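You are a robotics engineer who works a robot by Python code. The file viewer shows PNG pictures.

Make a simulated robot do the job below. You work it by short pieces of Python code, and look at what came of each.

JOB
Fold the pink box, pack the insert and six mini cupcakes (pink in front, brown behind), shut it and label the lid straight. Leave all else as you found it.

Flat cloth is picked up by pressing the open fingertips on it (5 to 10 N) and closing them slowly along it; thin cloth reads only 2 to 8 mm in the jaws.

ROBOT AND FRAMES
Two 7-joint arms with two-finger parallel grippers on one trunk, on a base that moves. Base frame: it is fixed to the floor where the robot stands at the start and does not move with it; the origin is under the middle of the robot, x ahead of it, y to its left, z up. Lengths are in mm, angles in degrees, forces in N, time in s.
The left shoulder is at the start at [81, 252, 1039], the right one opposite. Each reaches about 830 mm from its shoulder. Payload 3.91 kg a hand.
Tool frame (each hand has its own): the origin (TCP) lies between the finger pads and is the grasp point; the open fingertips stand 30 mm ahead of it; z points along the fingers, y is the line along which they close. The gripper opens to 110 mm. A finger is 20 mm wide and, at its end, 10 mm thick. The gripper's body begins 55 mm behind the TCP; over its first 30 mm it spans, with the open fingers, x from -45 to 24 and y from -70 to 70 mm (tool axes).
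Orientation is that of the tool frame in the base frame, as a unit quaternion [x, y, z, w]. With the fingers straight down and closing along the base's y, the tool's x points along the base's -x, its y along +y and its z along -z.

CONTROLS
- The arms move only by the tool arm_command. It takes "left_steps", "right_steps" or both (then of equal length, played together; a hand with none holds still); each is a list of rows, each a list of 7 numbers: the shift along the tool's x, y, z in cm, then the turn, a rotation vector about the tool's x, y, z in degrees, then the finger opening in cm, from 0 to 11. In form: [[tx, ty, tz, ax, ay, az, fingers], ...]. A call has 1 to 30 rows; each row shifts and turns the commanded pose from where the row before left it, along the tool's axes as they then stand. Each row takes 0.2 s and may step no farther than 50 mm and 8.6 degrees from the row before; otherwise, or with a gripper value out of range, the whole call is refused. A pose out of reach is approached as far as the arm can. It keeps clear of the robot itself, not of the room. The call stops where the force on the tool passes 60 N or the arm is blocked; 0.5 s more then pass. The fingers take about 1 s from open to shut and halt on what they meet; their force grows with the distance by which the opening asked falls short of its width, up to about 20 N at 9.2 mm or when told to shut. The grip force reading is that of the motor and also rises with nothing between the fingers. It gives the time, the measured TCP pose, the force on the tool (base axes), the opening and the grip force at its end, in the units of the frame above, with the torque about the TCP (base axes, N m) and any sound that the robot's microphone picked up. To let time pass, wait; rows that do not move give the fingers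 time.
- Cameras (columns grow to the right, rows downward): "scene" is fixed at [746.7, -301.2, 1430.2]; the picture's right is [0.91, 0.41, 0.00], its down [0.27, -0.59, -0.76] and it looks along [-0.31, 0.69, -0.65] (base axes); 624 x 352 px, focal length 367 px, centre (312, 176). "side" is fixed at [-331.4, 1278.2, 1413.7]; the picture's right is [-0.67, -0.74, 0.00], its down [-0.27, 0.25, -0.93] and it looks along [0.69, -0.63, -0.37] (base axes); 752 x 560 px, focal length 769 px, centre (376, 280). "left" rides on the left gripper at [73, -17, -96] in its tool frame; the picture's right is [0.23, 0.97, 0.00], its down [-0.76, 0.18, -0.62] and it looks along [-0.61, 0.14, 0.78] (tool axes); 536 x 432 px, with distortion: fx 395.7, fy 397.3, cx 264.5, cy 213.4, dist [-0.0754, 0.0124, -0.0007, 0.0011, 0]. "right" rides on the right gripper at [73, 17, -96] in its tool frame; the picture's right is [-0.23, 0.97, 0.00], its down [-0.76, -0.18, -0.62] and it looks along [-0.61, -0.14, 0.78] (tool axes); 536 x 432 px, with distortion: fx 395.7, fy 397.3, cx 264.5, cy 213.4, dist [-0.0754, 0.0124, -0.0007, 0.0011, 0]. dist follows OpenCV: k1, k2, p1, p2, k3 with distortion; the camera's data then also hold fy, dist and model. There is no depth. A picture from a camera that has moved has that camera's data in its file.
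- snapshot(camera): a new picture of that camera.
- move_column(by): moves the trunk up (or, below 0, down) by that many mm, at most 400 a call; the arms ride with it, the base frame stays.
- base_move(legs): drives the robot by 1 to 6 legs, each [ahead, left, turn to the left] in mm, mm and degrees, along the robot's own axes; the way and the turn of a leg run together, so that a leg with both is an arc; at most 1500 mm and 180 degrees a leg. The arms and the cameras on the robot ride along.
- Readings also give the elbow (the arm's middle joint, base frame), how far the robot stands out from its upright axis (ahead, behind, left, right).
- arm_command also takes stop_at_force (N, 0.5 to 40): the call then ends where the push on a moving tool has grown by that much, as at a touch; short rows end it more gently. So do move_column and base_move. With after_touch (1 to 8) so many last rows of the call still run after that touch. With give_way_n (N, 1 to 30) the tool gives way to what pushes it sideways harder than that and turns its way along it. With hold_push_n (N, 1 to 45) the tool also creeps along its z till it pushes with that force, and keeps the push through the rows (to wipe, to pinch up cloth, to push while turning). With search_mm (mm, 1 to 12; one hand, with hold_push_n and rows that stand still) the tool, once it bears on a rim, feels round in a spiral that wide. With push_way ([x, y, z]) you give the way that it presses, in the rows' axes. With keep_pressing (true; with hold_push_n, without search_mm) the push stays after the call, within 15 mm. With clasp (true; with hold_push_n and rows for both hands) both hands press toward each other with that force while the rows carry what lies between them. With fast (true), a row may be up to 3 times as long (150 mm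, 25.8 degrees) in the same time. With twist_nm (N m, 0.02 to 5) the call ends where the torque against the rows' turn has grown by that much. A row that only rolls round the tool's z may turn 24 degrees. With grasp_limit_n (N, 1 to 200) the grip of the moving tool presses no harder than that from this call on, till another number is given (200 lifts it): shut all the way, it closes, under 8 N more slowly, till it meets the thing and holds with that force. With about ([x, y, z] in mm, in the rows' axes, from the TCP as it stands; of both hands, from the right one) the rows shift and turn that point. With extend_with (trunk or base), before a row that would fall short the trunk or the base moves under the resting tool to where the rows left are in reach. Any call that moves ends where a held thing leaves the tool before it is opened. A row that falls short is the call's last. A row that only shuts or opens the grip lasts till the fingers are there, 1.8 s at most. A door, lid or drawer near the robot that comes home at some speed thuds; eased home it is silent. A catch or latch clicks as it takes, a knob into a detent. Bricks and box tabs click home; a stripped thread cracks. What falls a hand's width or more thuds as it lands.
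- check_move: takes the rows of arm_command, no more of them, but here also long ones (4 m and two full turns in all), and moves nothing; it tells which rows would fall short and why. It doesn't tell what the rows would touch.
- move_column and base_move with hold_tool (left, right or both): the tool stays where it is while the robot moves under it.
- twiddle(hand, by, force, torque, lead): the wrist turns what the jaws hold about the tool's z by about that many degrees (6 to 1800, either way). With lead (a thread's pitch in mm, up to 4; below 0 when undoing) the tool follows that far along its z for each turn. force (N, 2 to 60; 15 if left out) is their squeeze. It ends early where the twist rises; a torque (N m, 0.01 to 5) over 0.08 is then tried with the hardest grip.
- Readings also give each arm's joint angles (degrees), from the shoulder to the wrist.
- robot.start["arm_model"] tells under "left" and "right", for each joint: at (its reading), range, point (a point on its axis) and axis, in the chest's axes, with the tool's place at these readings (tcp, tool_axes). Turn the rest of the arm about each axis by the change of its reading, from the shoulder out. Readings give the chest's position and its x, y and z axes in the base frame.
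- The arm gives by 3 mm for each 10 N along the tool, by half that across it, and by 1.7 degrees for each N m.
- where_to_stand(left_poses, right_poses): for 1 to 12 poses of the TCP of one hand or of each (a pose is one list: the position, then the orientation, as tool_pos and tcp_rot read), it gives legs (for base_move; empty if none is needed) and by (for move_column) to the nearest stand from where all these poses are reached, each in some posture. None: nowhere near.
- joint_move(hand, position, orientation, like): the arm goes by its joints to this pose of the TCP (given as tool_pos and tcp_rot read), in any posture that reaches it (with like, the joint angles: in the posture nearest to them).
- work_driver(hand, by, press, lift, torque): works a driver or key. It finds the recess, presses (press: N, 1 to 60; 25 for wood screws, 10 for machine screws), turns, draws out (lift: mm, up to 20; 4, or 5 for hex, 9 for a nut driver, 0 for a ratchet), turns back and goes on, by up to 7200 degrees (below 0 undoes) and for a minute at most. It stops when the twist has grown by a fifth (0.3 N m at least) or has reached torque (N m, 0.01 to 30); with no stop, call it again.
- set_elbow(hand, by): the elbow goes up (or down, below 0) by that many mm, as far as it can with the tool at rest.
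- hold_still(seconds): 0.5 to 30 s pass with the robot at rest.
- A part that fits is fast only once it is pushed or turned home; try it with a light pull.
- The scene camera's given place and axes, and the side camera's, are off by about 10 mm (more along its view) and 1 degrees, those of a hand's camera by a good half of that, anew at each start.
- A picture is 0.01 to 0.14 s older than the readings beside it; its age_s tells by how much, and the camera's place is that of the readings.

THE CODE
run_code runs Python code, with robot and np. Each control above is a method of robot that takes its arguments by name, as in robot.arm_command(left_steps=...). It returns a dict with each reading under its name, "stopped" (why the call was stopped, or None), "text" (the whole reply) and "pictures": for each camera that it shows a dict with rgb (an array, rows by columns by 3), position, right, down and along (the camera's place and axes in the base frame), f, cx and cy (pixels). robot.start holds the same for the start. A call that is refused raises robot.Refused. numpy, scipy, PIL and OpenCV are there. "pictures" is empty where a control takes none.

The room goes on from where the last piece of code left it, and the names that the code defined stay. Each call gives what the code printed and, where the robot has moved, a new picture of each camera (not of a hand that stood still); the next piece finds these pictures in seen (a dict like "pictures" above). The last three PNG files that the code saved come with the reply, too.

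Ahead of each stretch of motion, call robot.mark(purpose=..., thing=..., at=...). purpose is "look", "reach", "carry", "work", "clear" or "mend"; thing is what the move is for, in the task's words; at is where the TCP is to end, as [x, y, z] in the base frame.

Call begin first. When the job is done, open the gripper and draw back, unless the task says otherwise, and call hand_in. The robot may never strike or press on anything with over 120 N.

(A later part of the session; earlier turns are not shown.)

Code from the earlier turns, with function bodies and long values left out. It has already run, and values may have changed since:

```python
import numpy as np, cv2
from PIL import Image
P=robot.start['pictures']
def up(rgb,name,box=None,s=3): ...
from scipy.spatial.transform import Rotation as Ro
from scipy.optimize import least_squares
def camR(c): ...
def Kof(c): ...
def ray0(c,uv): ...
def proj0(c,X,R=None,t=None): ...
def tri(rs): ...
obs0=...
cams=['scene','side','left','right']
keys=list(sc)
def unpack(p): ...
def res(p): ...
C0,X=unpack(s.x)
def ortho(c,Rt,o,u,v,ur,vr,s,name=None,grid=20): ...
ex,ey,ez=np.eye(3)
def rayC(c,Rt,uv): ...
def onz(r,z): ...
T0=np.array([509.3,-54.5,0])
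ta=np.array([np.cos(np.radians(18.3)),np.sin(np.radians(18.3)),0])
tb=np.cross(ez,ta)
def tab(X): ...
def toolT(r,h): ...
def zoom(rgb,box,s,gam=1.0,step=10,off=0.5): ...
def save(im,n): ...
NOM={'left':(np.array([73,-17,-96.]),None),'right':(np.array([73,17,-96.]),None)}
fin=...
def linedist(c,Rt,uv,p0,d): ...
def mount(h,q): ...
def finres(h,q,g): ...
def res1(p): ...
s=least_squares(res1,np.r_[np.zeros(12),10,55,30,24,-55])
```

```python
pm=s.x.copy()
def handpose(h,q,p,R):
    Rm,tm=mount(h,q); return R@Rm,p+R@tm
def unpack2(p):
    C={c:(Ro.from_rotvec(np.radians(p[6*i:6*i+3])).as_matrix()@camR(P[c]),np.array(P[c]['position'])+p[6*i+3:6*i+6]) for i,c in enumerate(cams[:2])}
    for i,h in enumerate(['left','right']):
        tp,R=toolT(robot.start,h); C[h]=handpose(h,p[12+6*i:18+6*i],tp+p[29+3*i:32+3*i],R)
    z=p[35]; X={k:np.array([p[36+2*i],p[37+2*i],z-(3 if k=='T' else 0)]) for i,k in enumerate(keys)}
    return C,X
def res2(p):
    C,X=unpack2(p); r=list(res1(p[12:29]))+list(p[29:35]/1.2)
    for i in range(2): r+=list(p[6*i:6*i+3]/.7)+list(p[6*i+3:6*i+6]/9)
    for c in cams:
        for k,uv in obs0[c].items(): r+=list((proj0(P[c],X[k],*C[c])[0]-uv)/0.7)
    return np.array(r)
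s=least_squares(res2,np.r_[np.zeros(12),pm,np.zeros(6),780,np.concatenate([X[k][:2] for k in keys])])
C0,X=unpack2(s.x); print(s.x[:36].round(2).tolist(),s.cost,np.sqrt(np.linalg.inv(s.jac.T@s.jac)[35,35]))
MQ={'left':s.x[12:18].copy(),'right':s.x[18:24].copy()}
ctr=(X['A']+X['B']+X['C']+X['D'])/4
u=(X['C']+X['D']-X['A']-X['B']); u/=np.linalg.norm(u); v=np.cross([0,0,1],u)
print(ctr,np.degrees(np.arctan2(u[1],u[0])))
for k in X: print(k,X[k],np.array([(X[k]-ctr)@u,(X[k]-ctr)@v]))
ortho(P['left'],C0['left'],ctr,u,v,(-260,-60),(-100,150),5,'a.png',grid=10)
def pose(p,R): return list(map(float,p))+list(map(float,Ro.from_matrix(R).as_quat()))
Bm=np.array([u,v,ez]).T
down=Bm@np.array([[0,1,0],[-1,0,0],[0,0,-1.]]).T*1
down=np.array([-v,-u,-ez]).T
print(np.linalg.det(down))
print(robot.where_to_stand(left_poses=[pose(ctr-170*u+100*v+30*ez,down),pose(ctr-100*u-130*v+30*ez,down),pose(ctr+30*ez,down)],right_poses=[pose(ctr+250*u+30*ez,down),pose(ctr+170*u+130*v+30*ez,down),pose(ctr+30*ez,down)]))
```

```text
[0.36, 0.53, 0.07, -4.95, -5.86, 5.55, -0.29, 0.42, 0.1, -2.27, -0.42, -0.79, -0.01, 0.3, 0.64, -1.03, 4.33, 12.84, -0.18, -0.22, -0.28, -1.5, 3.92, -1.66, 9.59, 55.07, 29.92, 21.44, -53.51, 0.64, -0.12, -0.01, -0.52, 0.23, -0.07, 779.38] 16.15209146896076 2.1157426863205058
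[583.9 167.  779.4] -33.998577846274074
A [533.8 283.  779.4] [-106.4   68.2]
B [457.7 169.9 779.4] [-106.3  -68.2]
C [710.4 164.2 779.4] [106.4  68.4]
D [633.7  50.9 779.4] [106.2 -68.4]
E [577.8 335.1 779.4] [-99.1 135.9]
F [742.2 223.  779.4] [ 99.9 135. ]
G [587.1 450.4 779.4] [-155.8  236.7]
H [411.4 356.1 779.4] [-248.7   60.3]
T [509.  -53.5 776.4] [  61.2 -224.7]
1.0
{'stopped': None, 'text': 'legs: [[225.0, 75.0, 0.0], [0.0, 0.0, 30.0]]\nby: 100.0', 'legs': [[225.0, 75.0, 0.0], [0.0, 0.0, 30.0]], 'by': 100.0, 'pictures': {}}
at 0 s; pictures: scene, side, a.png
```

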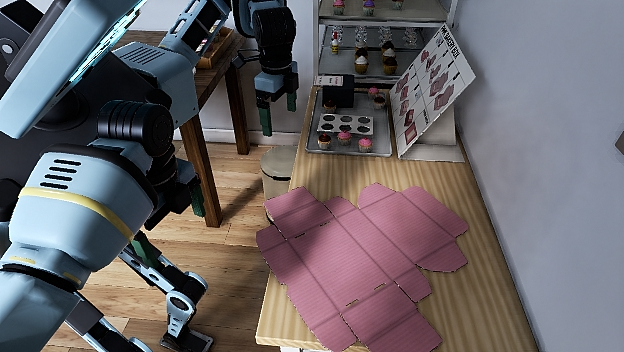

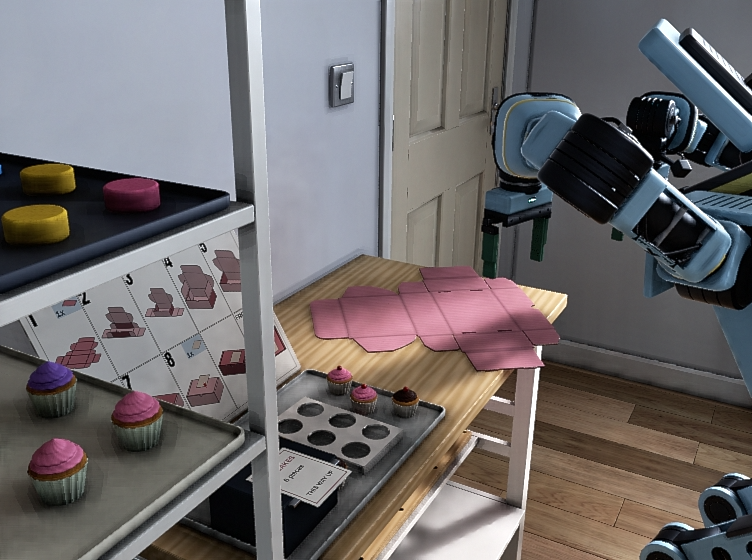

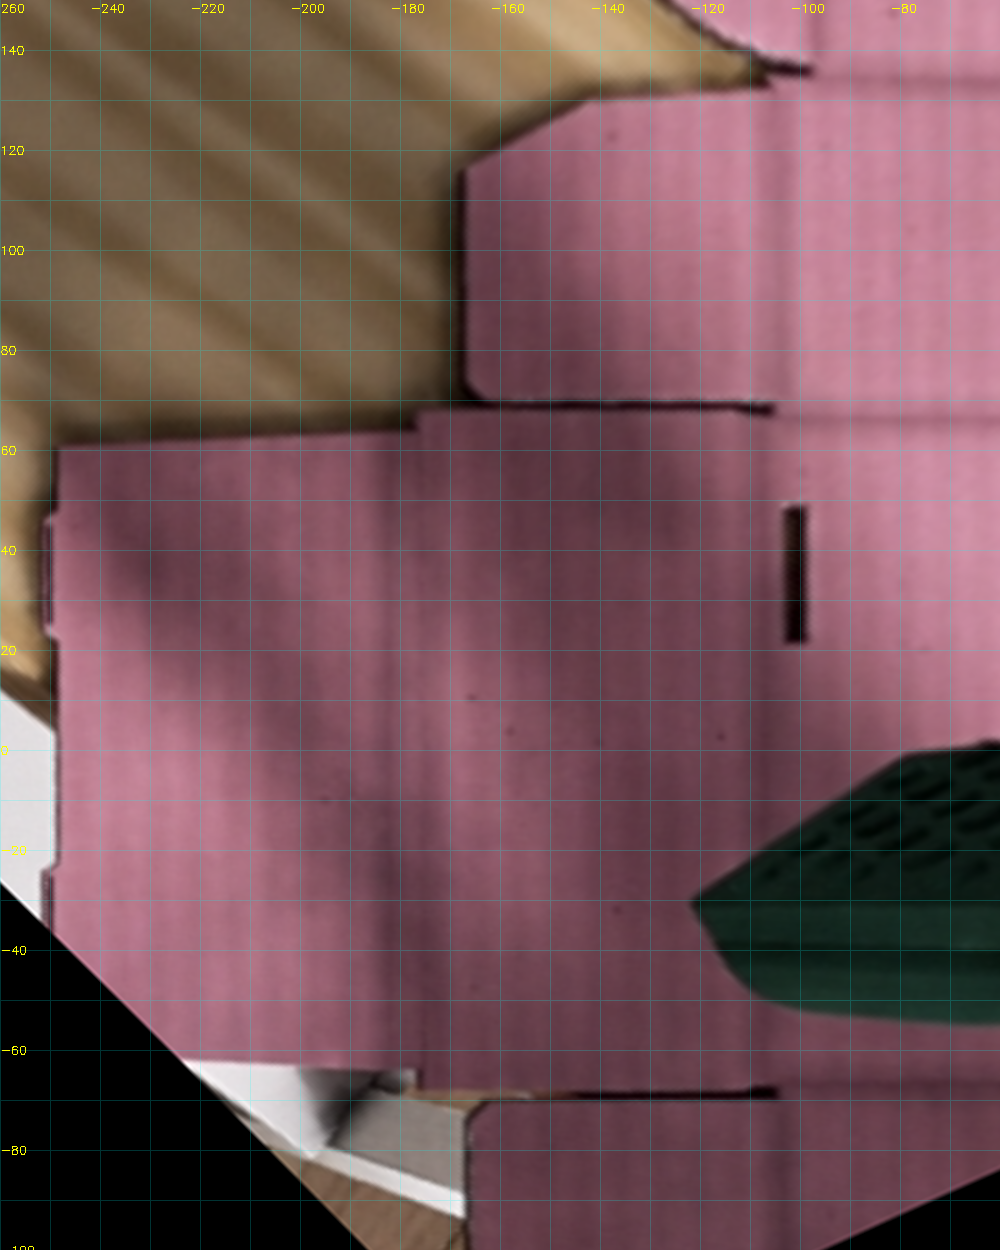

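```python
AM=robot.start['arm_model']
def rot(ax,deg): return Ro.from_rotvec(np.array(ax,float)/np.linalg.norm(ax)*np.radians(deg)).as_matrix()
def _rm(a,t):
    K=np.array([[0,-a[2],a[1]],[a[2],0,-a[0]],[-a[1],a[0],0]]); return np.eye(3)+np.sin(t)*K+(1-np.cos(t))*K@K
ARM={h:dict(q0=np.array(m['at']),lim=np.array(m['range']),pt=np.array(m['point']),ax=np.array([a/np.linalg.norm(a) for a in np.array(m['axis'])]),tcp=np.array(m['tcp']),R=np.array(m['tool_axes']).T) for h,m in AM.items()}
def fk(h,q):
    m=ARM[h]; R=np.eye(3); t=np.zeros(3); pts=[];axs=[]
    for i in range(7):
        p=R@m['pt'][i]+t; a=R@m['ax'][i]; pts.append(p);axs.append(a)
        Q=_rm(a,np.radians(q[i]-m['q0'][i])); R=Q@R; t=Q@(t-p)+p
    return R@m['tcp']+t,R@m['R'],np.array(pts),np.array(axs)
def ik(h,p,R,q,w=0.15,it=60):
    lim=ARM[h]['lim']; q=np.array(q,float); mid=lim.mean(1); hr=(lim[:,1]-lim[:,0])/2
    for k in range(it):
        pp,RR,pts,axs=fk(h,q)
        e=np.r_[(p-pp)/200,Ro.from_matrix(R@RR.T).as_rotvec()]
        J=np.vstack([np.cross(axs,pp-pts).T/200,axs.T])
        Ji=J.T@np.linalg.inv(J@J.T+1e-3*np.eye(6))
        g=-((q-mid)/hr)**5*w*(k<it-8)
        dq=Ji@e+(np.eye(7)-Ji@J)@g
        dq*=min(1,0.4/max(np.abs(dq).max(),1e-9))
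        q=np.clip(q+np.degrees(dq),lim[:,0],lim[:,1])
    pp,RR,pts,axs=fk(h,q)
    return q,np.linalg.norm(pp-p)+200*np.linalg.norm(Ro.from_matrix(R@RR.T).as_rotvec()),np.minimum(q-lim[:,0],lim[:,1]-q).min(),pts
for h in ARM:
    for i in (0,):
        print(h,fk(h,np.zeros(7))[0],fk(h,np.zeros(7))[1].round(2).tolist(),fk(h,np.zeros(7))[2].round(0).tolist())
def ori(z,x):
    z=np.array(z,float); z/=np.linalg.norm(z); x=np.array(x,float); x=x-(x@z)*z; x/=np.linalg.norm(x)
    return np.array([x,np.cross(z,x),z]).T
def sd_(a): return np.sin(np.radians(a))
def cd_(a): return np.cos(np.radians(a))
# key poses in box frame (tip position, orientation)
KR=[('front0',(60,-120,-12),ori((-.5,.6,-.5),(0,0,1))),('front1',(60,-55,45),ori((-.5,.6,-.5),(0,0,1))),
    ('lid0',(125,195,-15),ori((-1,.3,0),(0,0,1))),('lid1',(90,160,95),ori((-1,0,0),(0,0,1))),('lid2',(90,20,125),ori((-1,0,0),(0,0,1))),
    ('earb',(150,82,30),ori((-.8,0,-.6),(0,0,1))),('earf',(150,-82,30),ori((-.8,0,-.6),(0,0,1))),
    ('side0',(230,-10,-15),ori((-.8,0,-.6),(0,0,1))),('side1',(115,-10,115),ori((-.6,0,-.8),(0,-1,0))),('side2',(104,-10,8),ori((0,0,-1),(0,-1,0)))]
KL=[('hold0',(45,60,0),ori((0,0,-1),(sd_(38),-cd_(38),0))),('hold',(-20,-10,0),ori((0,0,-1),(0,-1,0))),('hold2',(-20,-10,0),ori((0,.45,-.9),(0,-1,0))),('hold3',(-70,-10,0),ori((.35,0,-.93),(0,-1,0)))]
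B2R=np.array([[0,1,0],[-1,0,0],[0,0,1.]])  # box axes in robot axes (u=-y, v=+x)
def evalst(ahead,left,chest,bow):
    Rc=rot(ey,bow); out=[]
    for h,K in (('right',KR),('left',KL)):
        q=ARM[h]['q0']
        for n,tp,R in K:
            Rr=B2R@R; p=B2R@np.array(tp,float)+[ahead,left,779]-30*Rr[:,2]
            q,e,mg,pts=ik(h,Rc.T@(p-chest),Rc.T@Rr,q)
            print('  ',n,'err %.0f margin %.0f'%(e,mg),q.round(0),'elbow',(Rc@pts[3]+chest).round(0))
for a in [(430,0,np.array([64,0,1050.]),33.6),(420,0,np.array([40,0,1170.]),18)]:
    print(a); evalst(*a)
```

```text
left [  20.1  252.  -830. ] [[-1.0, 0.0, 0.0], [0.0, 1.0, 0.0], [-0.0, 0.0, -1.0]] [[20.0, 182.0, 0.0], [20.0, 252.0, 0.0], [20.0, 252.0, -100.0], [50.0, 252.0, -333.0], [20.0, 252.0, -431.0], [20.0, 252.0, -640.0], [20.0, 252.0, -695.0]]
right [  20.1 -252.  -830. ] [[-1.0, 0.0, 0.0], [0.0, 1.0, -0.0], [0.0, -0.0, -1.0]] [[20.0, -182.0, 0.0], [20.0, -252.0, 0.0], [20.0, -252.0, -100.0], [50.0, -252.0, -333.0], [20.0, -252.0, -431.0], [20.0, -252.0, -640.0], [20.0, -252.0, -695.0]]
(430, 0, array([  64.,    0., 1050.]), 33.6)
   front0 err 333 margin 0 [  74.   52. -102.  144. -164.   84.   72.] elbow [ 224. -497.  863.]
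   front1 err 149 margin 0 [  74.   49.  -73.  144. -164.   75.   57.] elbow [ 241. -485.  862.]
   lid0 err 0 margin 25 [ 111.   38. -121.   69. -139.  -55.   37.] elbow [ 347. -438.  961.]
   lid1 err 0 margin 16 [ 127.   38. -126.   77. -148.  -61.   52.] elbow [ 359. -436. 1036.]
   lid2 err 0 margin 12 [ 132.   58. -126.  114. -152.  -42.   46.] elbow [ 279. -521. 1051.]
   earb err 77 margin 0 [ 154.   41. -147.  103. -164.  -37.   64.] elbow [ 321. -457. 1149.]
   earf err 205 margin 0 [ 170.   57. -147.  140. -164.  -20.   62.] elbow [ 234. -522. 1163.]
   side0 err 333 margin 0 [ 170.   68. -147.  118. -164.  -45.   69.] elbow [ 197. -553. 1124.]
   side1 err 158 margin 0 [ 170.   30. -147.  127. -164.  -29.   -0.] elbow [ 304. -402. 1237.]
   side2 err 240 margin 0 [ 170.  -15. -147.  124. -164.  -25.   15.] elbow [ 318. -152. 1252.]
   hold0 err 280 margin 0 [-57. 147.  85.  97.  88. -84. 127.] elbow [ 376.  408. 1031.]
   hold err 148 margin 0 [-55. 147.  82. 114.  88. -82.  95.] elbow [ 376.  408. 1041.]
   hold2 err 174 margin 0 [-61. 147.  82. 130.  56. -96. 114.] elbow [ 374.  408. 1009.]
   hold3 err 0 margin 4 [-42. 143.  63. 123.  93. -48.  82.] elbow [ 358.  429. 1096.]
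(420, 0, array([  40.,    0., 1170.]), 18)
   front0 err 0 margin 10 [ -25.   -4.  -14.  134. -153.   47.  -48.] elbow [-147. -223.  903.]
   front1 err 0 margin 3 [  -9.   -0.  -16.  138. -161.   61.  -30.] elbow [ -66. -241.  854.]
   lid0 err 0 margin 19 [  59.   11.  -19.   21.  -60.   79. -119.] elbow [ 297. -306.  935.]
   lid1 err 0 margin 38 [ 58.  22. -36.  53. -51.  77. -98.] elbow [ 282. -358.  939.]
   lid2 err 0 margin 46 [ 36.  39. -33.  98. -49.  60. -88.] elbow [ 165. -449.  915.]
   earb err 0 margin 55 [ 59.  46. -56.  88. -72.  60. -73.] elbow [ 235. -474.  986.]
   earf err 0 margin 22 [ 42.  66. -57. 122. -78.  42. -64.] elbow [ 138. -546. 1025.]
   side0 err 0 margin 47 [ 44.  62. -54.  97. -63.  54. -87.] elbow [ 153. -533. 1010.]
   side1 err 0 margin 22 [  72.   54.  -65.  122.  -92.   64. -121.] elbow [ 243. -506. 1047.]
   side2 err 0 margin 33 [  93.   31. -101.  111. -109.   78.  -96.] elbow [ 348. -397. 1081.]
   hold0 err 348 margin 0 [-66. 147.  67.  94.  85. -65. 127.] elbow [ 353.  410. 1183.]
   hold err 227 margin 0 [-66. 147.  64. 108.  80. -64.  96.] elbow [ 353.  411. 1181.]
   hold2 err 273 margin 0 [-66. 147.  59. 124.  43. -80. 126.] elbow [ 352.  412. 1179.]
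   hold3 err 50 margin 0 [-66. 147.  52. 112.  81. -35.  84.] elbow [ 351.  413. 1176.]
at 0 s; pictures: none, as the robot has not moved
```

```python
AX0={h:fk(h,np.zeros(7))[3].round(0) for h in ARM}; print(AX0)
import warnings; warnings.filterwarnings('ignore')
def wrap(a): return (a+180)%360-180
def allik(h,p,R,nsw=72):
    sg=1 if h=='left' else -1; S=np.array([20,252*sg,0.]); A=AX0[h]; lim=ARM[h]['lim']
    W=p-190*R[:,2]; d=W-S; L=np.linalg.norm(d)
    e=np.array([30,0,-333.]); f=np.array([-30,0,-307.])
    q4s=np.linspace(2,144,285); Ls=np.array([np.linalg.norm(e+_rm(A[3],np.radians(a))@f) for a in q4s]) if not hasattr(allik,'t') else allik.t
    allik.t=Ls; i0=Ls.argmax()
    if L>Ls.max() or L<Ls[-1]: return np.zeros((0,7)),np.zeros((0,3)),L
    q4=np.interp(-L,-Ls[i0:],q4s[i0:]); R4=_rm(A[3],np.radians(q4)); w0=e+R4@f
    Ra=Ro.align_vectors([d],[w0])[0].as_matrix()
    Rs=Ro.from_rotvec(np.outer(np.linspace(0,2*np.pi,nsw,endpoint=False),d/L)).as_matrix()@Ra
    eu=Ro.from_matrix(Rs).as_euler('YXZ',degrees=True)
    Rw=np.transpose(Rs@R4,(0,2,1))@R@np.diag([-1,1,-1.])
    k=int(np.abs(A[5]).argmax()); ew=Ro.from_matrix(Rw).as_euler('Z'+'XY'[k]+'Z',degrees=True)
    out=[];el=[]
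    for a in (eu,np.c_[eu[:,0]+180,180-eu[:,1],eu[:,2]+180]):
        for b in (ew,np.c_[ew[:,0]+180,-ew[:,1],ew[:,2]+180]):
            out.append(wrap(np.c_[a*[A[0][1],A[1][0],A[2][2]],np.full(nsw,q4),b*[A[4][2],A[5][k],A[6][2]]])); el.append(S+Rs@e)
    Q=np.vstack(out); E=np.vstack(el); ok=((Q>=lim[:,0])&(Q<=lim[:,1])).all(1)
    return Q[ok],E[ok],L
def margin(h,Q): lim=ARM[h]['lim']; return np.minimum(Q-lim[:,0],lim[:,1]-Q).min(-1)
for h in ARM:
    Q,E,L=allik(h,ARM[h]['tcp'],ARM[h]['R'],360); print(Q[np.abs(Q-ARM[h]['q0']).sum(1).argmin()],ARM[h]['q0'])
def evalst(ahead,left,chest,bow):
    Rc=rot(ey,bow)
    for h,K in (('right',KR),('left',KL)):
        for n,tp,R in K:
            Rr=B2R@R; p=B2R@np.array(tp,float)+[ahead,left,779]-30*Rr[:,2]
            Q,E,L=allik(h,Rc.T@(p-chest),Rc.T@Rr); s_='  %s L %.0f '%(n,L)
            for sg in (1,-1):
                k=Q[:,5]*sg>0
                if k.any():
                    i=margin(h,Q[k]).argmax(); s_+='| m%.0f %s el %s '%(margin(h,Q[k])[i],Q[k][i].round(0),(Rc@E[k][i]+chest).round(0))
                else: s_+='| -- '
            print(s_)
for a in [(430,0,np.array([64,0,1050.]),33.6),(430,0,np.array([50,0,1150.]),20)]:
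    print(a); evalst(*a)
```

```text
{'left': array([[ 0., -1.,  0.],
       [ 1.,  0.,  0.],
       [-0.,  0.,  1.],
       [-0., -1.,  0.],
       [-0., -0.,  1.],
       [-0., -1.,  0.],
       [-0., -0.,  1.]]), 'right': array([[ 0., -1.,  0.],
       [-1.,  0.,  0.],
       [-0., -0., -1.],
       [-0., -1.,  0.],
       [-0., -0., -1.],
       [-0., -1.,  0.],
       [ 0., -0., -1.]])}
[ 28.7 120.6  23.  127.4 124.2 -83.9  43.2] [ 28.8 120.6  22.9 127.4 124.2 -84.   43.2]
[132.1  17.5 -72.2 117.  -73.1 103.9 -77.1] [132.1  17.6 -72.2 117.  -73.2 104.  -77.1]
(430, 0, array([  64.,    0., 1050.]), 33.6)
  front0 L 191 | -- | -- 
  front1 L 194 | -- | -- 
  lid0 L 560 | m62 [  80.   39.  -64.   69.  -16.   49. -110.] el [ 288. -442.  859.] | m45 [ 63.  23. -21.  69. 119. -63.  92.] el [ 256. -374.  782.] 
  lid1 L 539 | m59 [ 101.   43.  -82.   77.   -7.   56. -103.] el [ 327. -456.  941.] | m41 [ 73.  25. -25.  77. 121. -74. 106.] el [ 295. -381.  817.] 
  lid2 L 397 | m30 [ 119.   61. -109.  114.   14.   39. -122.] el [ 264. -530. 1013.] | m30 [ 59.  47. -31. 114. 132. -52. 111.] el [ 206. -485.  835.] 
  earb L 448 | m42 [ 119.   58. -101.  102.  -44.   46.  -72.] el [ 282. -518. 1017.] | m42 [ 98.  57. -73. 102. 121. -55. 118.] el [ 269. -516.  958.] 
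  earf L 294 | m8 [ 141.   75. -131.  136.  -56.   29.  -62.] el [ 191. -567. 1053.] | m8 [ 141.   75. -131.  136.  124.  -29.  118.] el [ 191. -567. 1053.] 
  side0 L 399 | m30 [ 117.   76. -109.  114.  -43.   45.  -85.] el [ 187. -568. 1017.] | m30 [101.  77. -90. 114. 132. -48.  99.] el [ 179. -569.  997.] 
  side1 L 341 | m17 [ 151.   56. -116.  127.  -60.   46. -123.] el [ 272. -512. 1124.] | m17 [ 151.   56. -116.  127.  120.  -46.   57.] el [ 272. -512. 1124.] 
  side2 L 372 | m24 [ 143.   28. -117.  120.  -84.   67.  -93.] el [ 375. -385. 1126.] | m24 [ 143.   28. -117.  120.   96.  -67.   87.] el [ 375. -385. 1126.] 
  hold0 L 507 | m28 [122.   5. -95.  87. -91.  85. -61.] el [ 415.  253. 1028.] | m28 [122.   5. -95.  87.  89. -85. 119.] el [ 415.  253. 1028.] 
  hold L 413 | m33 [ 128.   17. -101.  111.  -90.   79.  -87.] el [ 407.  323. 1057.] | m33 [ 128.   17. -101.  111.   90.  -79.   93.] el [ 407.  323. 1057.] 
  hold2 L 340 | m17 [ 117.   16.  -97.  127. -125.   96.  -69.] el [ 407.  316. 1000.] | m17 [117.  16. -97. 127.  55. -96. 111.] el [ 407.  316. 1000.] 
  hold3 L 359 | m21 [  89.   36.  -61.  123. -105.   90. -103.] el [325. 425. 890.] | m21 [ 89.  36. -61. 123.  75. -90.  77.] el [325. 425. 890.] 
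(430, 0, array([  50.,    0., 1150.]), 20)
  front0 L 285 | m6 [ -23.   -4.  -15.  138. -156.   50.  -45.] el [-138. -223.  882.] | m6 [-23.  -4. -15. 138.  24. -50. 135.] el [-138. -223.  882.] 
  front1 L 269 | m3 [  -8.  -10.  -13.  141. -161.   69.  -39.] el [ -58. -187.  841.] | m3 [ -7.  -6. -15. 141.  18. -67. 146.] el [ -55. -211.  835.] 
  lid0 L 628 | m34 [  78.   24. -111.   36.   31.   68. -137.] el [ 333. -361.  969.] | m34 [ 57.  16. -26.  36. 126. -73.  68.] el [ 285. -329.  900.] 
  lid1 L 589 | m49 [  82.   33.  -88.   58.   -2.   66. -116.] el [ 329. -410. 1004.] | m38 [ 59.  22. -32.  58. 126. -77.  87.] el [ 289. -361.  916.] 
  lid2 L 454 | m43 [  80.   55.  -93.  101.    3.   44. -124.] el [ 254. -509. 1036.] | m43 [ 34.  32. -21. 101. 120. -66. 102.] el [ 163. -419.  869.] 
  earb L 493 | m53 [ 84.  52. -87.  91. -51.  47. -79.] el [ 275. -495. 1043.] | m53 [ 63.  48. -57.  91. 110. -60. 109.] el [ 248. -481.  978.] 
  earf L 353 | m20 [ 101.   68. -122.  124.  -54.   22.  -78.] el [ 214. -551. 1105.] | m20 [ 101.   68. -122.  124.  126.  -22.  102.] el [ 214. -551. 1105.] 
  side0 L 456 | m44 [  84.   67. -102.  100.  -39.   41.  -99.] el [ 207. -547. 1069.] | m44 [ 49.  64. -56. 100. 119. -53.  95.] el [ 164. -541. 1004.] 
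  side1 L 359 | m21 [ 126.   52. -123.  123.  -70.   35. -126.] el [ 289. -500. 1189.] | m21 [ 126.   52. -123.  123.  110.  -35.   54.] el [ 289. -500. 1189.] 
  side2 L 405 | m31 [ 110.   28. -114.  113. -100.   68.  -93.] el [ 376. -384. 1129.] | m31 [ 110.   28. -114.  113.   80.  -68.   87.] el [ 376. -384. 1129.] 
  hold0 L 535 | m27 [  90.    4.  -88.   78. -110.   87.  -67.] el [ 382.  243. 1028.] | m27 [ 90.   4. -88.  78.  70. -87. 113.] el [ 382.  243. 1028.] 
  hold L 445 | m39 [ 102.   16. -107.  103. -102.   74.  -90.] el [ 393.  313. 1090.] | m39 [ 102.   16. -107.  103.   78.  -74.   90.] el [ 393.  313. 1090.] 
  hold2 L 382 | m26 [ 100.   14. -112.  118. -136.   83.  -65.] el [ 392.  304. 1074.] | m26 [  96.   15. -109.  118.   42.  -86.  111.] el [ 385.  312. 1054.] 
  hold3 L 399 | m30 [  62.   34.  -61.  114. -118.   83. -113.] el [275. 415. 937.] | m30 [ 62.  34. -61. 114.  62. -83.  67.] el [275. 415. 937.]
at 0 s; pictures: none, as the robot has not moved
```

```python
from scipy.spatial.transform import Slerp
from scipy.interpolate import PchipInterpolator
S=dict(robot.start)
def upd(r,show=True):
    for k,v_ in r.items():
        if k not in('pictures',): S[k]=v_
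    if show:
        print('t',r.get('time'),'stopped:',r.get('stopped'))
        for h in('left','right'):
            if h+'_tool_pos' in r: print(' ',h,'tip',np.round(tipof(h),1),'box',tobox(tipof(h)),'F',r[h+'_wrist_force'],'M',r[h+'_ft_torque'],'w',r[h+'_gripper_width'],r[h+'_gripper_force'],'q',np.round(r[h+'_joint angles']).astype(int).tolist())
        known=('time','left_','right_','trunk','robot x','stands','chest','stopped')
        for l in r['text'].split('\n'):
            if not l.startswith(known): print('  >',l)
    return r
def cur(h): return np.array(S[h+'_tool_pos'],float),Ro.from_quat(S[h+'_tcp_rot']).as_matrix()
def tipof(h): p,R=cur(h); return p+30*R[:,2]
BOX=dict(o=ctr.copy(),R=np.array([u,v,ez]).T)
def tobox(X): return (np.array(X)-BOX['o'])@BOX['R']
def frombox(X): return BOX['o']+np.array(X,float)@BOX['R'].T
OPEN={'left':110.,'right':110.}
def dense(h,wps,start=None,n=400):
    # wps: (tip, R, opening) in base frame; smooth curve through them
    p,R=cur(h); w=[start or (p+30*R[:,2],R,OPEN[h])]
    for a in wps: w.append((np.array(a[0],float),a[1] if a[1] is not None else w[-1][1],a[2] if a[2] is not None else w[-1][2]))
    T_=np.array([a[0] for a in w]); Rr=Ro.from_matrix([a[1] for a in w]); O=np.array([a[2] for a in w],float)
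    d=np.maximum.reduce([np.linalg.norm(np.diff(T_,axis=0),axis=1),(Rr[1:]*Rr[:-1].inv()).magnitude()*200,np.abs(np.diff(O))*.3,np.full(len(w)-1,.5)])
    s_=np.r_[0,np.cumsum(d)]; ss=np.linspace(0,s_[-1],n)
    return PchipInterpolator(s_,T_)(ss),Slerp(s_,Rr)(ss),np.interp(ss,s_,O)
def timing(D,v,w):
    T_,Rr,O=D; tcp=T_-30*Rr.as_matrix()[:,:,2]
    c=np.maximum.reduce([np.linalg.norm(np.diff(tcp,axis=0),axis=1)/v,np.linalg.norm(np.diff(T_,axis=0),axis=1)/v,np.degrees((Rr[1:]*Rr[:-1].inv()).magnitude())/w,np.abs(np.diff(O))/25])+1e-7
    return np.r_[0,np.cumsum(c)]
def sample(D,c,N,ease):
    wt=np.ones(N)
    if ease and N>=4: wt[0]=wt[-1]=.5
    f=np.cumsum(wt)/wt.sum()*c[-1]; idx=np.interp(f,c,np.arange(len(c))); ar=np.arange(len(c))
    T_=np.array([np.interp(idx,ar,D[0][:,k]) for k in range(3)]).T
    return [(t,R,o) for t,R,o in zip(T_,Slerp(ar,D[1])(idx).as_matrix(),np.interp(idx,ar,D[2]))]
def plan(L=None,R=None,v=40,w=8,ease=True,N=None):
    Ds={h:dense(h,a) for h,a in(('left',L),('right',R)) if a}
    cs={h:timing(D,v,w) for h,D in Ds.items()}
    if N is None:
        N=int(np.ceil(max(c[-1] for c in cs.values())-1e-3)); N=max(N,1)
        if ease and N>=3: N+=1
    return {h:sample(Ds[h],cs[h],N,ease) for h in Ds}
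def torows(h,poses):
    p,R=cur(h); rows=[]
    for t,R1,o in poses:
        p1=t-30*R1[:,2]; rows.append([*map(float,R.T@(p1-p)/10),*map(float,Ro.from_matrix(R.T@R1).as_rotvec(degrees=True)),float(np.clip(o,0,110))/10]); p,R=p1,R1
    return rows
def chk(pl): 
    r=robot.check_move(**{h+'_steps':torows(h,ps[:30]) for h,ps in pl.items()}); print('check:',r['text'][:700]); return r
LOG=[]
def run(pl,show=True,still=0,**kw):
    N=len(next(iter(pl.values())))
    rows={h:torows(h,ps)+[[0,0,0,0,0,0,float(ps[-1][2])/10]]*still for h,ps in pl.items()}; N+=still
    nc=-(-N//30); cuts=np.linspace(0,N,nc+1).round().astype(int)
    for a,b in zip(cuts[:-1],cuts[1:]):
        r=robot.arm_command(**{h+'_steps':rw[a:b] for h,rw in rows.items()},**kw)
        for h in rows: OPEN[h]=rows[h][b-1][6]*10
        upd(r,show and (b==N or bool(r['stopped']))); LOG.append(r)
        if r['stopped']: break
    return r
def camRt(name,c):
    if name in('scene','side'): return C0[name]
    Rn=camR(c)@NOM[name][1].T; pn=np.array(c['position'])-Rn@NOM[name][0]
    return handpose(name,MQ[name],pn,Rn)
robot.mark(purpose='reach',thing='pink box',at=[584,167,850])
r=upd(robot.move_column(by=110)); print(r['chest position'],r['chest axes'],r['trunk travel left (down, up)'])
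r=upd(robot.base_move(legs=[[87,-83,18]])); print(r['robot x, y, heading'],r['chest position'],r['chest axes'],r['stands out'])
```

```text
t 1.9 stopped: None
  left tip [ 364.6  340.9 1089.6] box [-279.    21.5  310.2] F [0.1, 0.0, 0.7] M [0.02, 0.01, 0.01] w 110.1 0.1 q [18, 125, 22, 124, 125, -81, 40]
  right tip [ 364.4  -30.  1067.9] box [ -71.8 -286.1  288.5] F [-0.6, 0.2, -0.9] M [0.01, 0.0, -0.01] w 110.2 0.1 q [116, 15, -64, 114, -79, 113, -79]
[44.0, -0.2, 1155.4] [[0.9003, -0.0001, -0.4352], [0.0, 1.0, -0.0001], [0.4352, 0.0001, 0.9003]] [-410.0, 104.0]
t 3.9 stopped: None
  left tip [ 340.7  367.6 1091. ] box [-313.8   30.3  311.6] F [-0.5, -0.1, -0.5] M [0.01, 0.0, -0.04] w 110.1 0.2 q [18, 125, 22, 124, 126, -81, 40]
  right tip [ 452.9   13.2 1070.3] box [ -22.6 -200.8  290.9] F [0.1, 0.2, 0.4] M [0.01, 0.01, -0.01] w 110.2 0.0 q [116, 15, -64, 114, -79, 113, -79]
[97.1, -69.9, 17.6] [137.6, -54.1, 1155.4] [[0.8577, 0.2744, -0.4348], [-0.3047, 0.9524, -0.0001], [0.4141, 0.1325, 0.9005]] [450.0, 287.0, 601.0, 378.0]
at 4 s; pictures: scene, right, left, side
```

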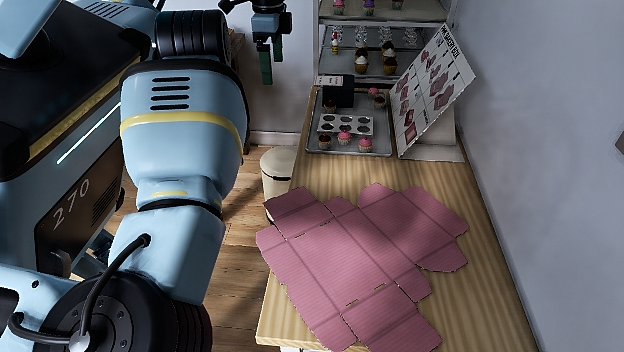

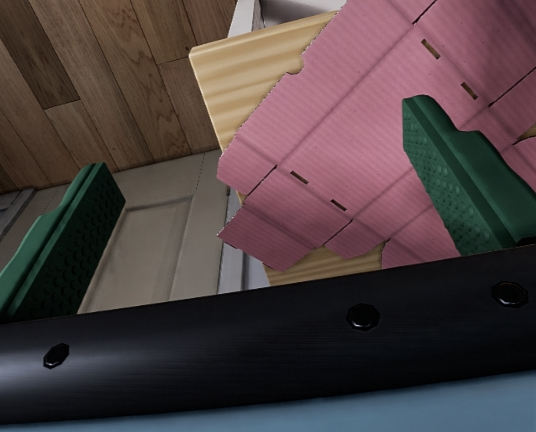

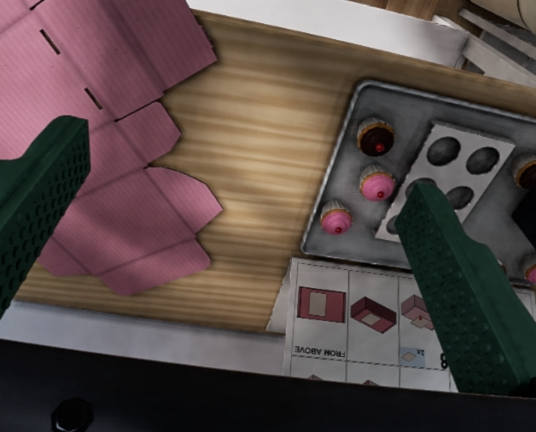

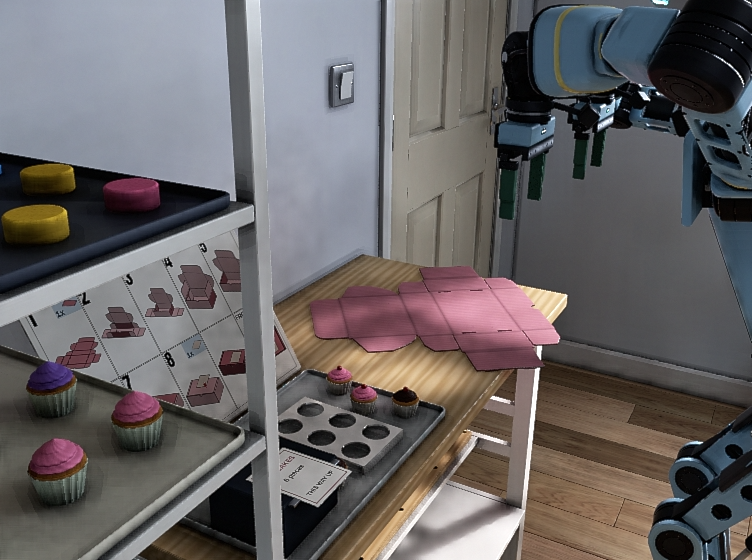

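```python
P1={k:dict(v) for k,v in seen.items()}; S1=dict(S)
def mir(pl): return [(-a,b) for a,b in pl]
# panels in flat coordinates; (parent, hinge point, hinge axis)
PAN={'base':(None,None,None,[(-107.5,-66.5),(107.5,-66.5),(107.5,66.5),(-107.5,66.5)]),
 'front':('base',(0,-66.5),(-1,0),[(-104,-66.5),(104,-66.5),(104,-134),(10,-134),(6,-126),(0,-124),(-6,-126),(-10,-134),(-104,-134)]),
 'back':('base',(0,66.5),(1,0),[(-104,66.5),(104,66.5),(104,134.5),(-104,134.5)]),
 'lid':('back',(0,134.5),(1,0),[(-97,134.5),(97,134.5),(97,263),(-97,263)]),
 'tuck':('lid',(0,263),(1,0),[(-93.5,263),(93.5,263),(93.5,311),(89,321.5),(79,326),(-79,326),(-89,321.5),(-93.5,311)])}
for sn,sg in(('R',1),('L',-1)):
    f_=(lambda x:x) if sg==1 else mir; ax=(0,-sg)
    PAN['fe'+sn]=('front',(104*sg,0),ax,f_([(104,-70),(163,-70),(167,-74),(167,-116),(142,-130),(104,-133)]))
    PAN['be'+sn]=('back',(104*sg,0),ax,f_([(104,70),(163,70),(167,74),(167,116),(142,130),(104,133)]))
    PAN['out'+sn]=('base',(107.5*sg,0),ax,f_([(107.5,-68),(176.5,-68),(176.5,68),(107.5,68)]))
    PAN['top'+sn]=('out'+sn,(176.5*sg,0),ax,f_([(176.5,-64),(183,-64),(183,64),(176.5,64)]))
    PAN['in'+sn]=('top'+sn,(183*sg,0),ax,f_([(183,-64),(248.5,-61),(248.5,-47),(251,-46),(251,-24),(248.5,-23),(248.5,23),(251,24),(251,46),(248.5,47),(248.5,61),(183,64)]))
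    PAN['fl'+sn]=('lid',(97*sg,0),ax,f_([(97,137),(108,138),(120,144),(132,156),(145,173),(156.5,192),(156.5,238),(97,257)]))
    for k,y in enumerate((35,-35)): PAN['slot%d'%k+sn]=('base',(0,0),(1,0),f_([(99,y-14),(103,y-14),(103,y+14),(99,y+14)]))
ANG={k:0. for k in PAN}
def panT(k,A):
    par,hp,ax,_=PAN[k]
    if par is None: return np.eye(3),np.zeros(3)
    R,t=panT(par,A); Q=rot((*ax,0),A.get(k,0)); hp=np.array([*hp,0.])
    return R@Q,R@(hp-Q@hp)+t
def panP(k,pts,A):
    R,t=panT(k,A); pts=np.atleast_2d(np.array(pts,float))
    if pts.shape[1]==2: pts=np.c_[pts,np.zeros(len(pts))]
    return pts@R.T+t
def overlay(name,c,A=None,box=None,s=2.4,gam=.8,extra=(),only=None,model=True):
    A=ANG if A is None else A; H,W=c['rgb'].shape[:2]; box=box or(0,0,W,H); off=.5 if 'dist' in c else 0
    im=np.array(Image.fromarray((255*(c['rgb']/255.)**gam).astype(np.uint8)).crop(box).resize((int((box[2]-box[0])*s),int((box[3]-box[1])*s)),Image.BICUBIC)).copy()
    Rt=camRt(name,c); ov=im.copy()
    pls=[frombox(panP(k,PAN[k][3]+PAN[k][3][:1],A)) for k in PAN if model and(only is None or k in only)]+[np.array(e,float) for e in extra]
    for X_ in pls:
        X_=np.vstack([np.linspace(a,b,8) for a,b in zip(X_[:-1],X_[1:])]); Y=(X_-Rt[1])@Rt[0]
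        ok=(Y[:,2]>20)&(np.hypot(Y[:,0],Y[:,1])<1.3*Y[:,2]); uv=(proj0(c,X_,*Rt)+off-box[:2])*s
        for i in range(len(uv)-1):
            if ok[i] and ok[i+1]: cv2.line(ov,tuple((uv[i]*16).astype(int).tolist()),tuple((uv[i+1]*16).astype(int).tolist()),(0,255,255),1,cv2.LINE_AA,4)
    return cv2.addWeighted(im,.4,ov,.6,0)
def fromtab(a,b,z=776.5): return T0+a*ta+b*tb+z*ez
T0=np.array([509,-53.5,0.])
TABLE=[fromtab(0,1000),fromtab(0,0),fromtab(500,0),fromtab(500,1000)]
save(overlay('right',P1['right'],box=(150,0,536,300),s=3.4,extra=[TABLE]),'a.png')
save(overlay('left',P1['left'],extra=[TABLE]),'b.png')
save(np.rot90(zoom(P1['left']['rgb'],(270,245,470,395),6,.8,50),2),'c.png')
```

```text
at 4 s; pictures: a.png, b.png, c.png
```

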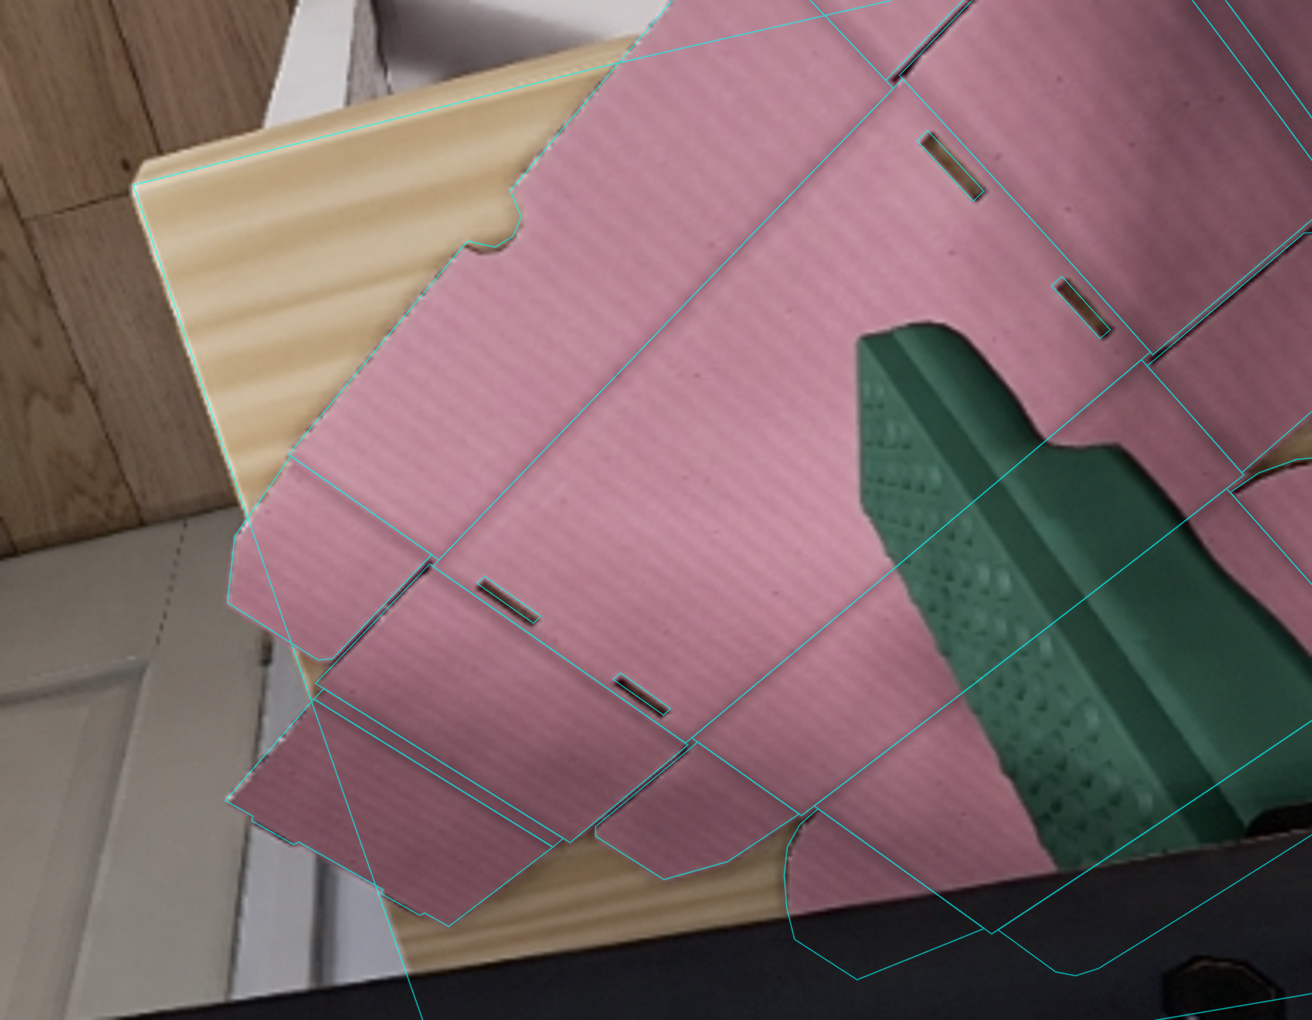

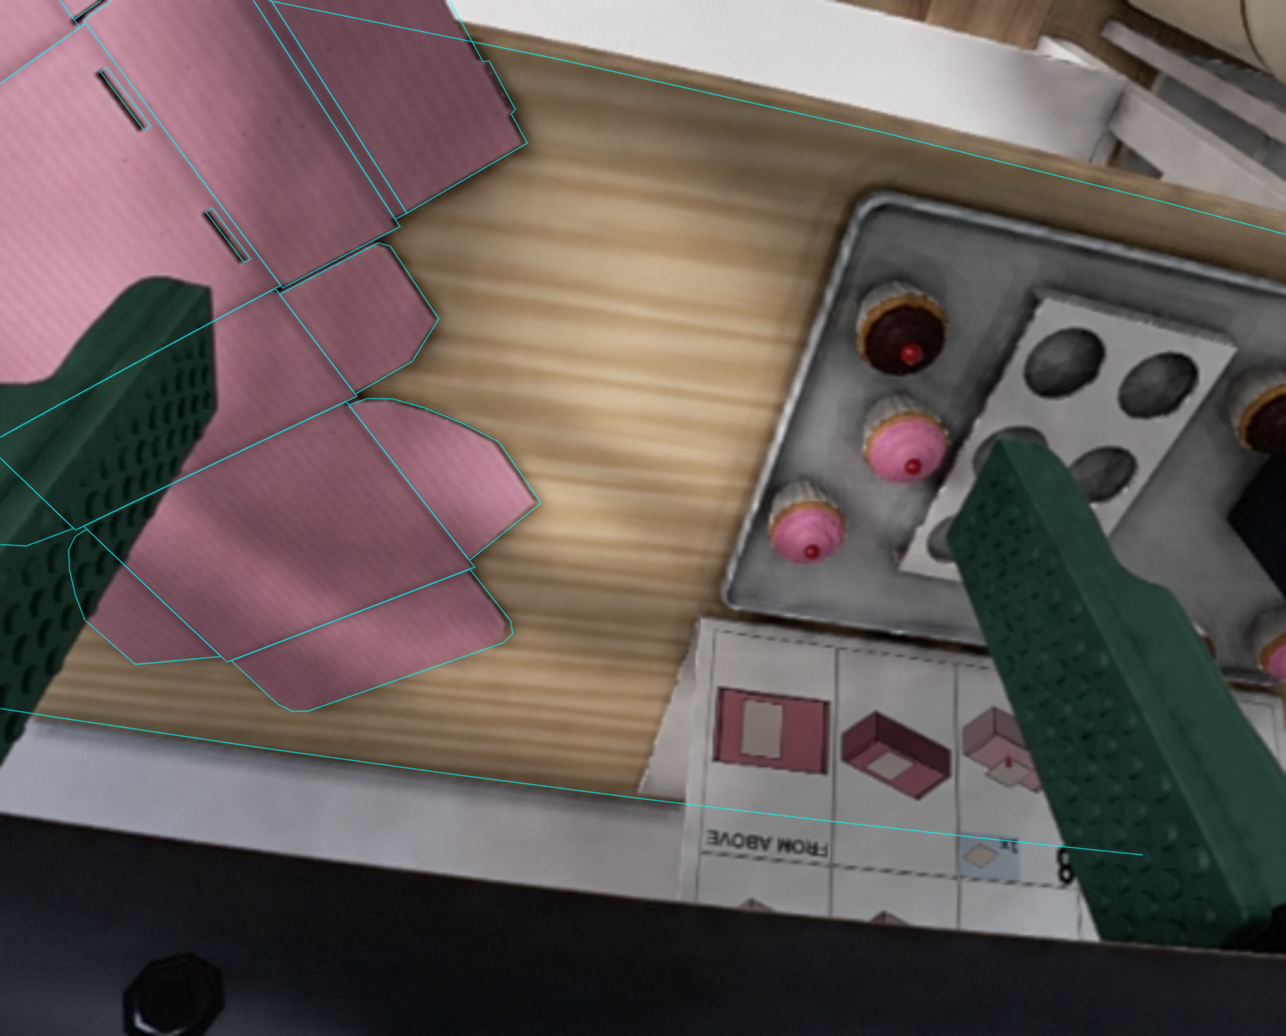

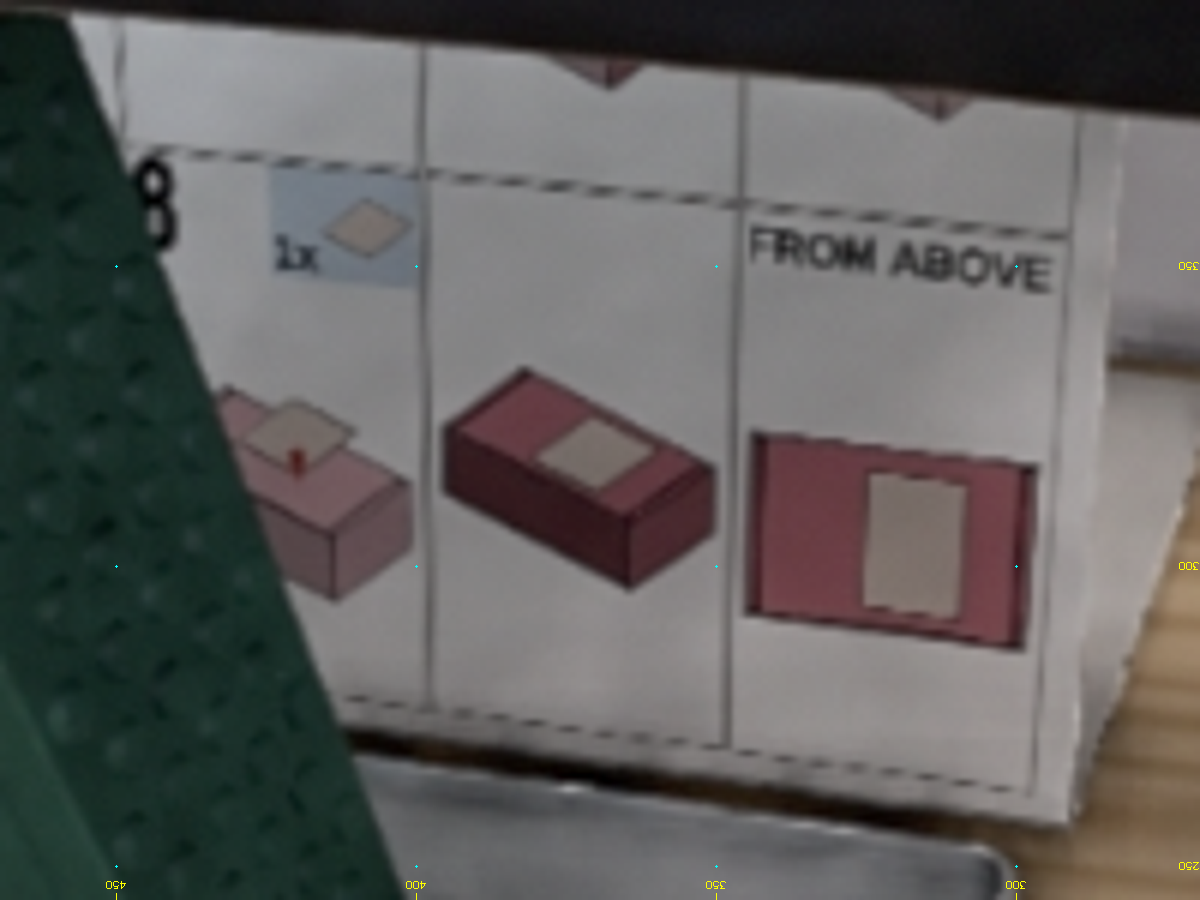

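```python
from matplotlib.path import Path as MPath
```

```text
Traceback (most recent call last):
  File "code15", line 2, in <module>
    from matplotlib.path import Path as MPath
ModuleNotFoundError: No module named 'matplotlib'
at 4 s; pictures: none, as the robot has not moved
```

```python
def handboxes(h,o):
    cy=-17 if h=='left' else 17; B={}
    for sg,n in((1,'+'),(-1,'-')):
        B['tip'+n]=((0,sg*(o/2+5),17),(10,5,13)); B['fin'+n]=((0,sg*(o/2+7.5),-25.5),(10,7.5,29.5))
    B['body']=((-10.5,0,-70),(34.5,70,15)); B['body2']=((-10,0,-98),(36,62,13)); B['neck']=((0,0,-130),(40,40,22))
    B['cam']=((82,cy+3,-103),(22,20,22)); B['brk']=((58,cy,-125),(22,14,16)); B['wrist']=((0,0,-190),(58,58,50))
    return B
def sdbox(X_,c,hs):
    q=np.abs(X_-c)-hs; return np.linalg.norm(np.maximum(q,0),axis=1)+np.minimum(q.max(1),0)
def handdist(h,tp,R,o,X_):
    Y=(X_-(tp-30*R[:,2]))@R
    return {k:sdbox(Y,np.array(c),np.array(hs)) for k,(c,hs) in handboxes(h,o).items()}
def handpts(h,tp,R,o,st=8):
    out=[]
    for k,(c,hs) in handboxes(h,o).items():
        g=np.stack(np.meshgrid(*[np.linspace(-a,a,max(2,int(2*a/st)+1)) for a in hs]),-1).reshape(-1,3)
        out.append(g[(np.abs(np.abs(g)-hs)<1e-6).any(1)]+c)
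    return np.vstack(out)@R.T+tp-30*R[:,2]
PPTS={}
for k in PAN:
    if k.startswith('slot'): continue
    pl=np.array(PAN[k][3],np.float32); lo,hi=pl.min(0),pl.max(0)
    g=np.stack(np.meshgrid(np.arange(lo[0],hi[0],6),np.arange(lo[1],hi[1],6)),-1).reshape(-1,2)
    g=[a for a in g if cv2.pointPolygonTest(pl,(float(a[0]),float(a[1])),False)>=0]
    e=np.vstack([np.linspace(a,b,int(np.linalg.norm(a-b)/3)+2) for a,b in zip(pl,np.roll(pl,-1,0))]); g=np.vstack([g,e]); PPTS[k]=np.c_[g,np.full(len(g),-1.3)]
TABP=np.array([fromtab(a,b,z) for a in range(0,500,10) for b in range(0,600,10) for z in((776.5,) if a and b else(776.5,761,746))])
def clear(h,ps,A=None,skip=(),thr=12,other=None,extra={}):
    A=ANG if A is None else A; tp,R,o=ps; res=[]
    obs={k:frombox(panP(k,PPTS[k],A)) for k in PPTS if k not in skip}
    if 'table' not in skip: obs['table']=TABP
    if other is not None: obs['other']=handpts('left' if h=='right' else 'right',*other)
    obs.update(extra)
    for k,X_ in obs.items():
        d={a:b.min() for a,b in handdist(h,tp,R,o,X_).items()}
        for grp in(('tip+','tip-','fin+','fin-'),('body','body2','neck','cam','brk','wrist')):
            a=min(grp,key=d.get)
            if d[a]<(thr if k!='other' else 35): res.append('%s/%s %.0f'%(a,k,d[a]))
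    return res
def curps(h): return (tipof(h),cur(h)[1],OPEN[h])
def follow(h,poses,every=1,q=None):
    Rc=np.array(S['chest axes']).T; c=np.array(S['chest position']); q=np.array(S[h+'_joint angles']) if q is None else q
    for i,(tp,R,o) in enumerate(poses):
        Q,E,L=allik(h,Rc.T@(tp-30*R[:,2]-c),Rc.T@R,120)
        if not len(Q): print('  ',i,'NO IK L=%.0f'%L); continue
        mg=margin(h,Q); j=(np.linalg.norm(Q-q,axis=1)**2/30+np.maximum(0,40-mg)**2/15).argmin(); jump=np.abs(Q[j]-q).max(); q=Q[j]
        if i%every==0 or i==len(poses)-1 or jump>30: print('  ',i,'L%.0f m%.0f jump%.0f'%(L,mg[j],jump),q.round(0),(Rc@E[j]+c).round(0))
    return q
def bp(tp,z,x,o=None,B=None):
    B=B or BOX; return (B['o']+B['R']@np.array(tp,float),B['R']@ori(z,x),o)
BF=dict(o=fromtab(75,112,779.4),R=np.array([-tb,ta,ez]).T)
DN=(0,0,-1); FR=(0,-1,0); UP=(0,0,1)
Lw=[bp((-70,10,150),DN,(-.3,-1,0),105),bp((-12,0,14),DN,FR,100)]
Rw=[bp((130,-120,170),(-.5,.1,-.85),(-.6,-.6,.4),50,BF),bp((112,-165,10),(-.66,.66,-.34),UP,0,BF)]
pl=plan(Lw,Rw,v=40,w=8); print(len(pl['left']))
for h in pl: print(h); follow(h,pl[h],3)
for i,(a,b) in enumerate(zip(pl['left'],pl['right'])): print(i,clear('left',a,other=b),clear('right',b))
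chk(pl)
```

```text
19
left
   0 L358 m21 jump4 [ 15. 126.  26. 123. 125. -80.  43.] [  61.  462. 1342.]
   3 L375 m19 jump8 [-10. 128.  49. 119. 119. -81.  59.] [ 141.  474. 1315.]
   6 L400 m13 jump6 [-30. 134.  65. 114. 112. -82.  72.] [ 215.  467. 1278.]
   9 L428 m5 jump4 [-44. 142.  74. 107. 104. -82.  82.] [ 274.  448. 1233.]
   12 L459 m1 jump145 [  90.   25.  -56.  100.   69. -114.   86.] [ 316.  392. 1025.]
   15 L489 m27 jump6 [105.  26. -88.  92.  80. -88.  98.] [ 336.  397. 1089.]
   18 L514 m39 jump3 [ 107.   21. -100.   85.   83.  -76.  104.] [ 353.  374. 1091.]
right
   0 L389 m17 jump15 [128.  22. -77. 116. -72.  98. -80.] [ 558. -289. 1219.]
   3 L326 m14 jump7 [123.  43. -82. 130. -76.  82. -68.] [ 544. -403. 1184.]
   6 L280 m5 jump7 [114.  60. -85. 139. -86.  66. -56.] [ 499. -489. 1144.]
   9 L260 m1 jump7 [ 105.   69.  -93.  143. -102.   45.  -40.] [ 459. -532. 1118.]
   11 NO IK L=255
   12 NO IK L=256
   13 L258 m0 jump39 [  66.   74.  -81.  144. -149.   24.    2.] [ 404. -561. 1060.]
   15 L271 m1 jump23 [  18.   65.  -43.  141. -163.   22.    8.] [ 322. -567.  985.]
   18 L300 m9 jump8 [ -10.   40.  -22.  135. -151.   16.  -15.] [ 169. -524.  917.]
0 [] []
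1 [] []
2 [] []
3 [] []
4 [] []
5 [] []
6 [] []
7 [] []
8 [] []
9 [] []
10 [] []
11 [] []
12 [] []
13 [] []
14 [] []
15 [] []
16 [] []
17 [] []
18 [] []
check: left hand would fall short: row 13, 14, 15, 16, 17, 18, 19 (row 13: joint 2 at its end (1 is at the shoulder); short by 12.0 mm and 1.0 degrees; another posture of the arm reaches the last pose; with extend_with the robot looks for a place from which the rows are in reach)
at 4 s; pictures: scene, side
```

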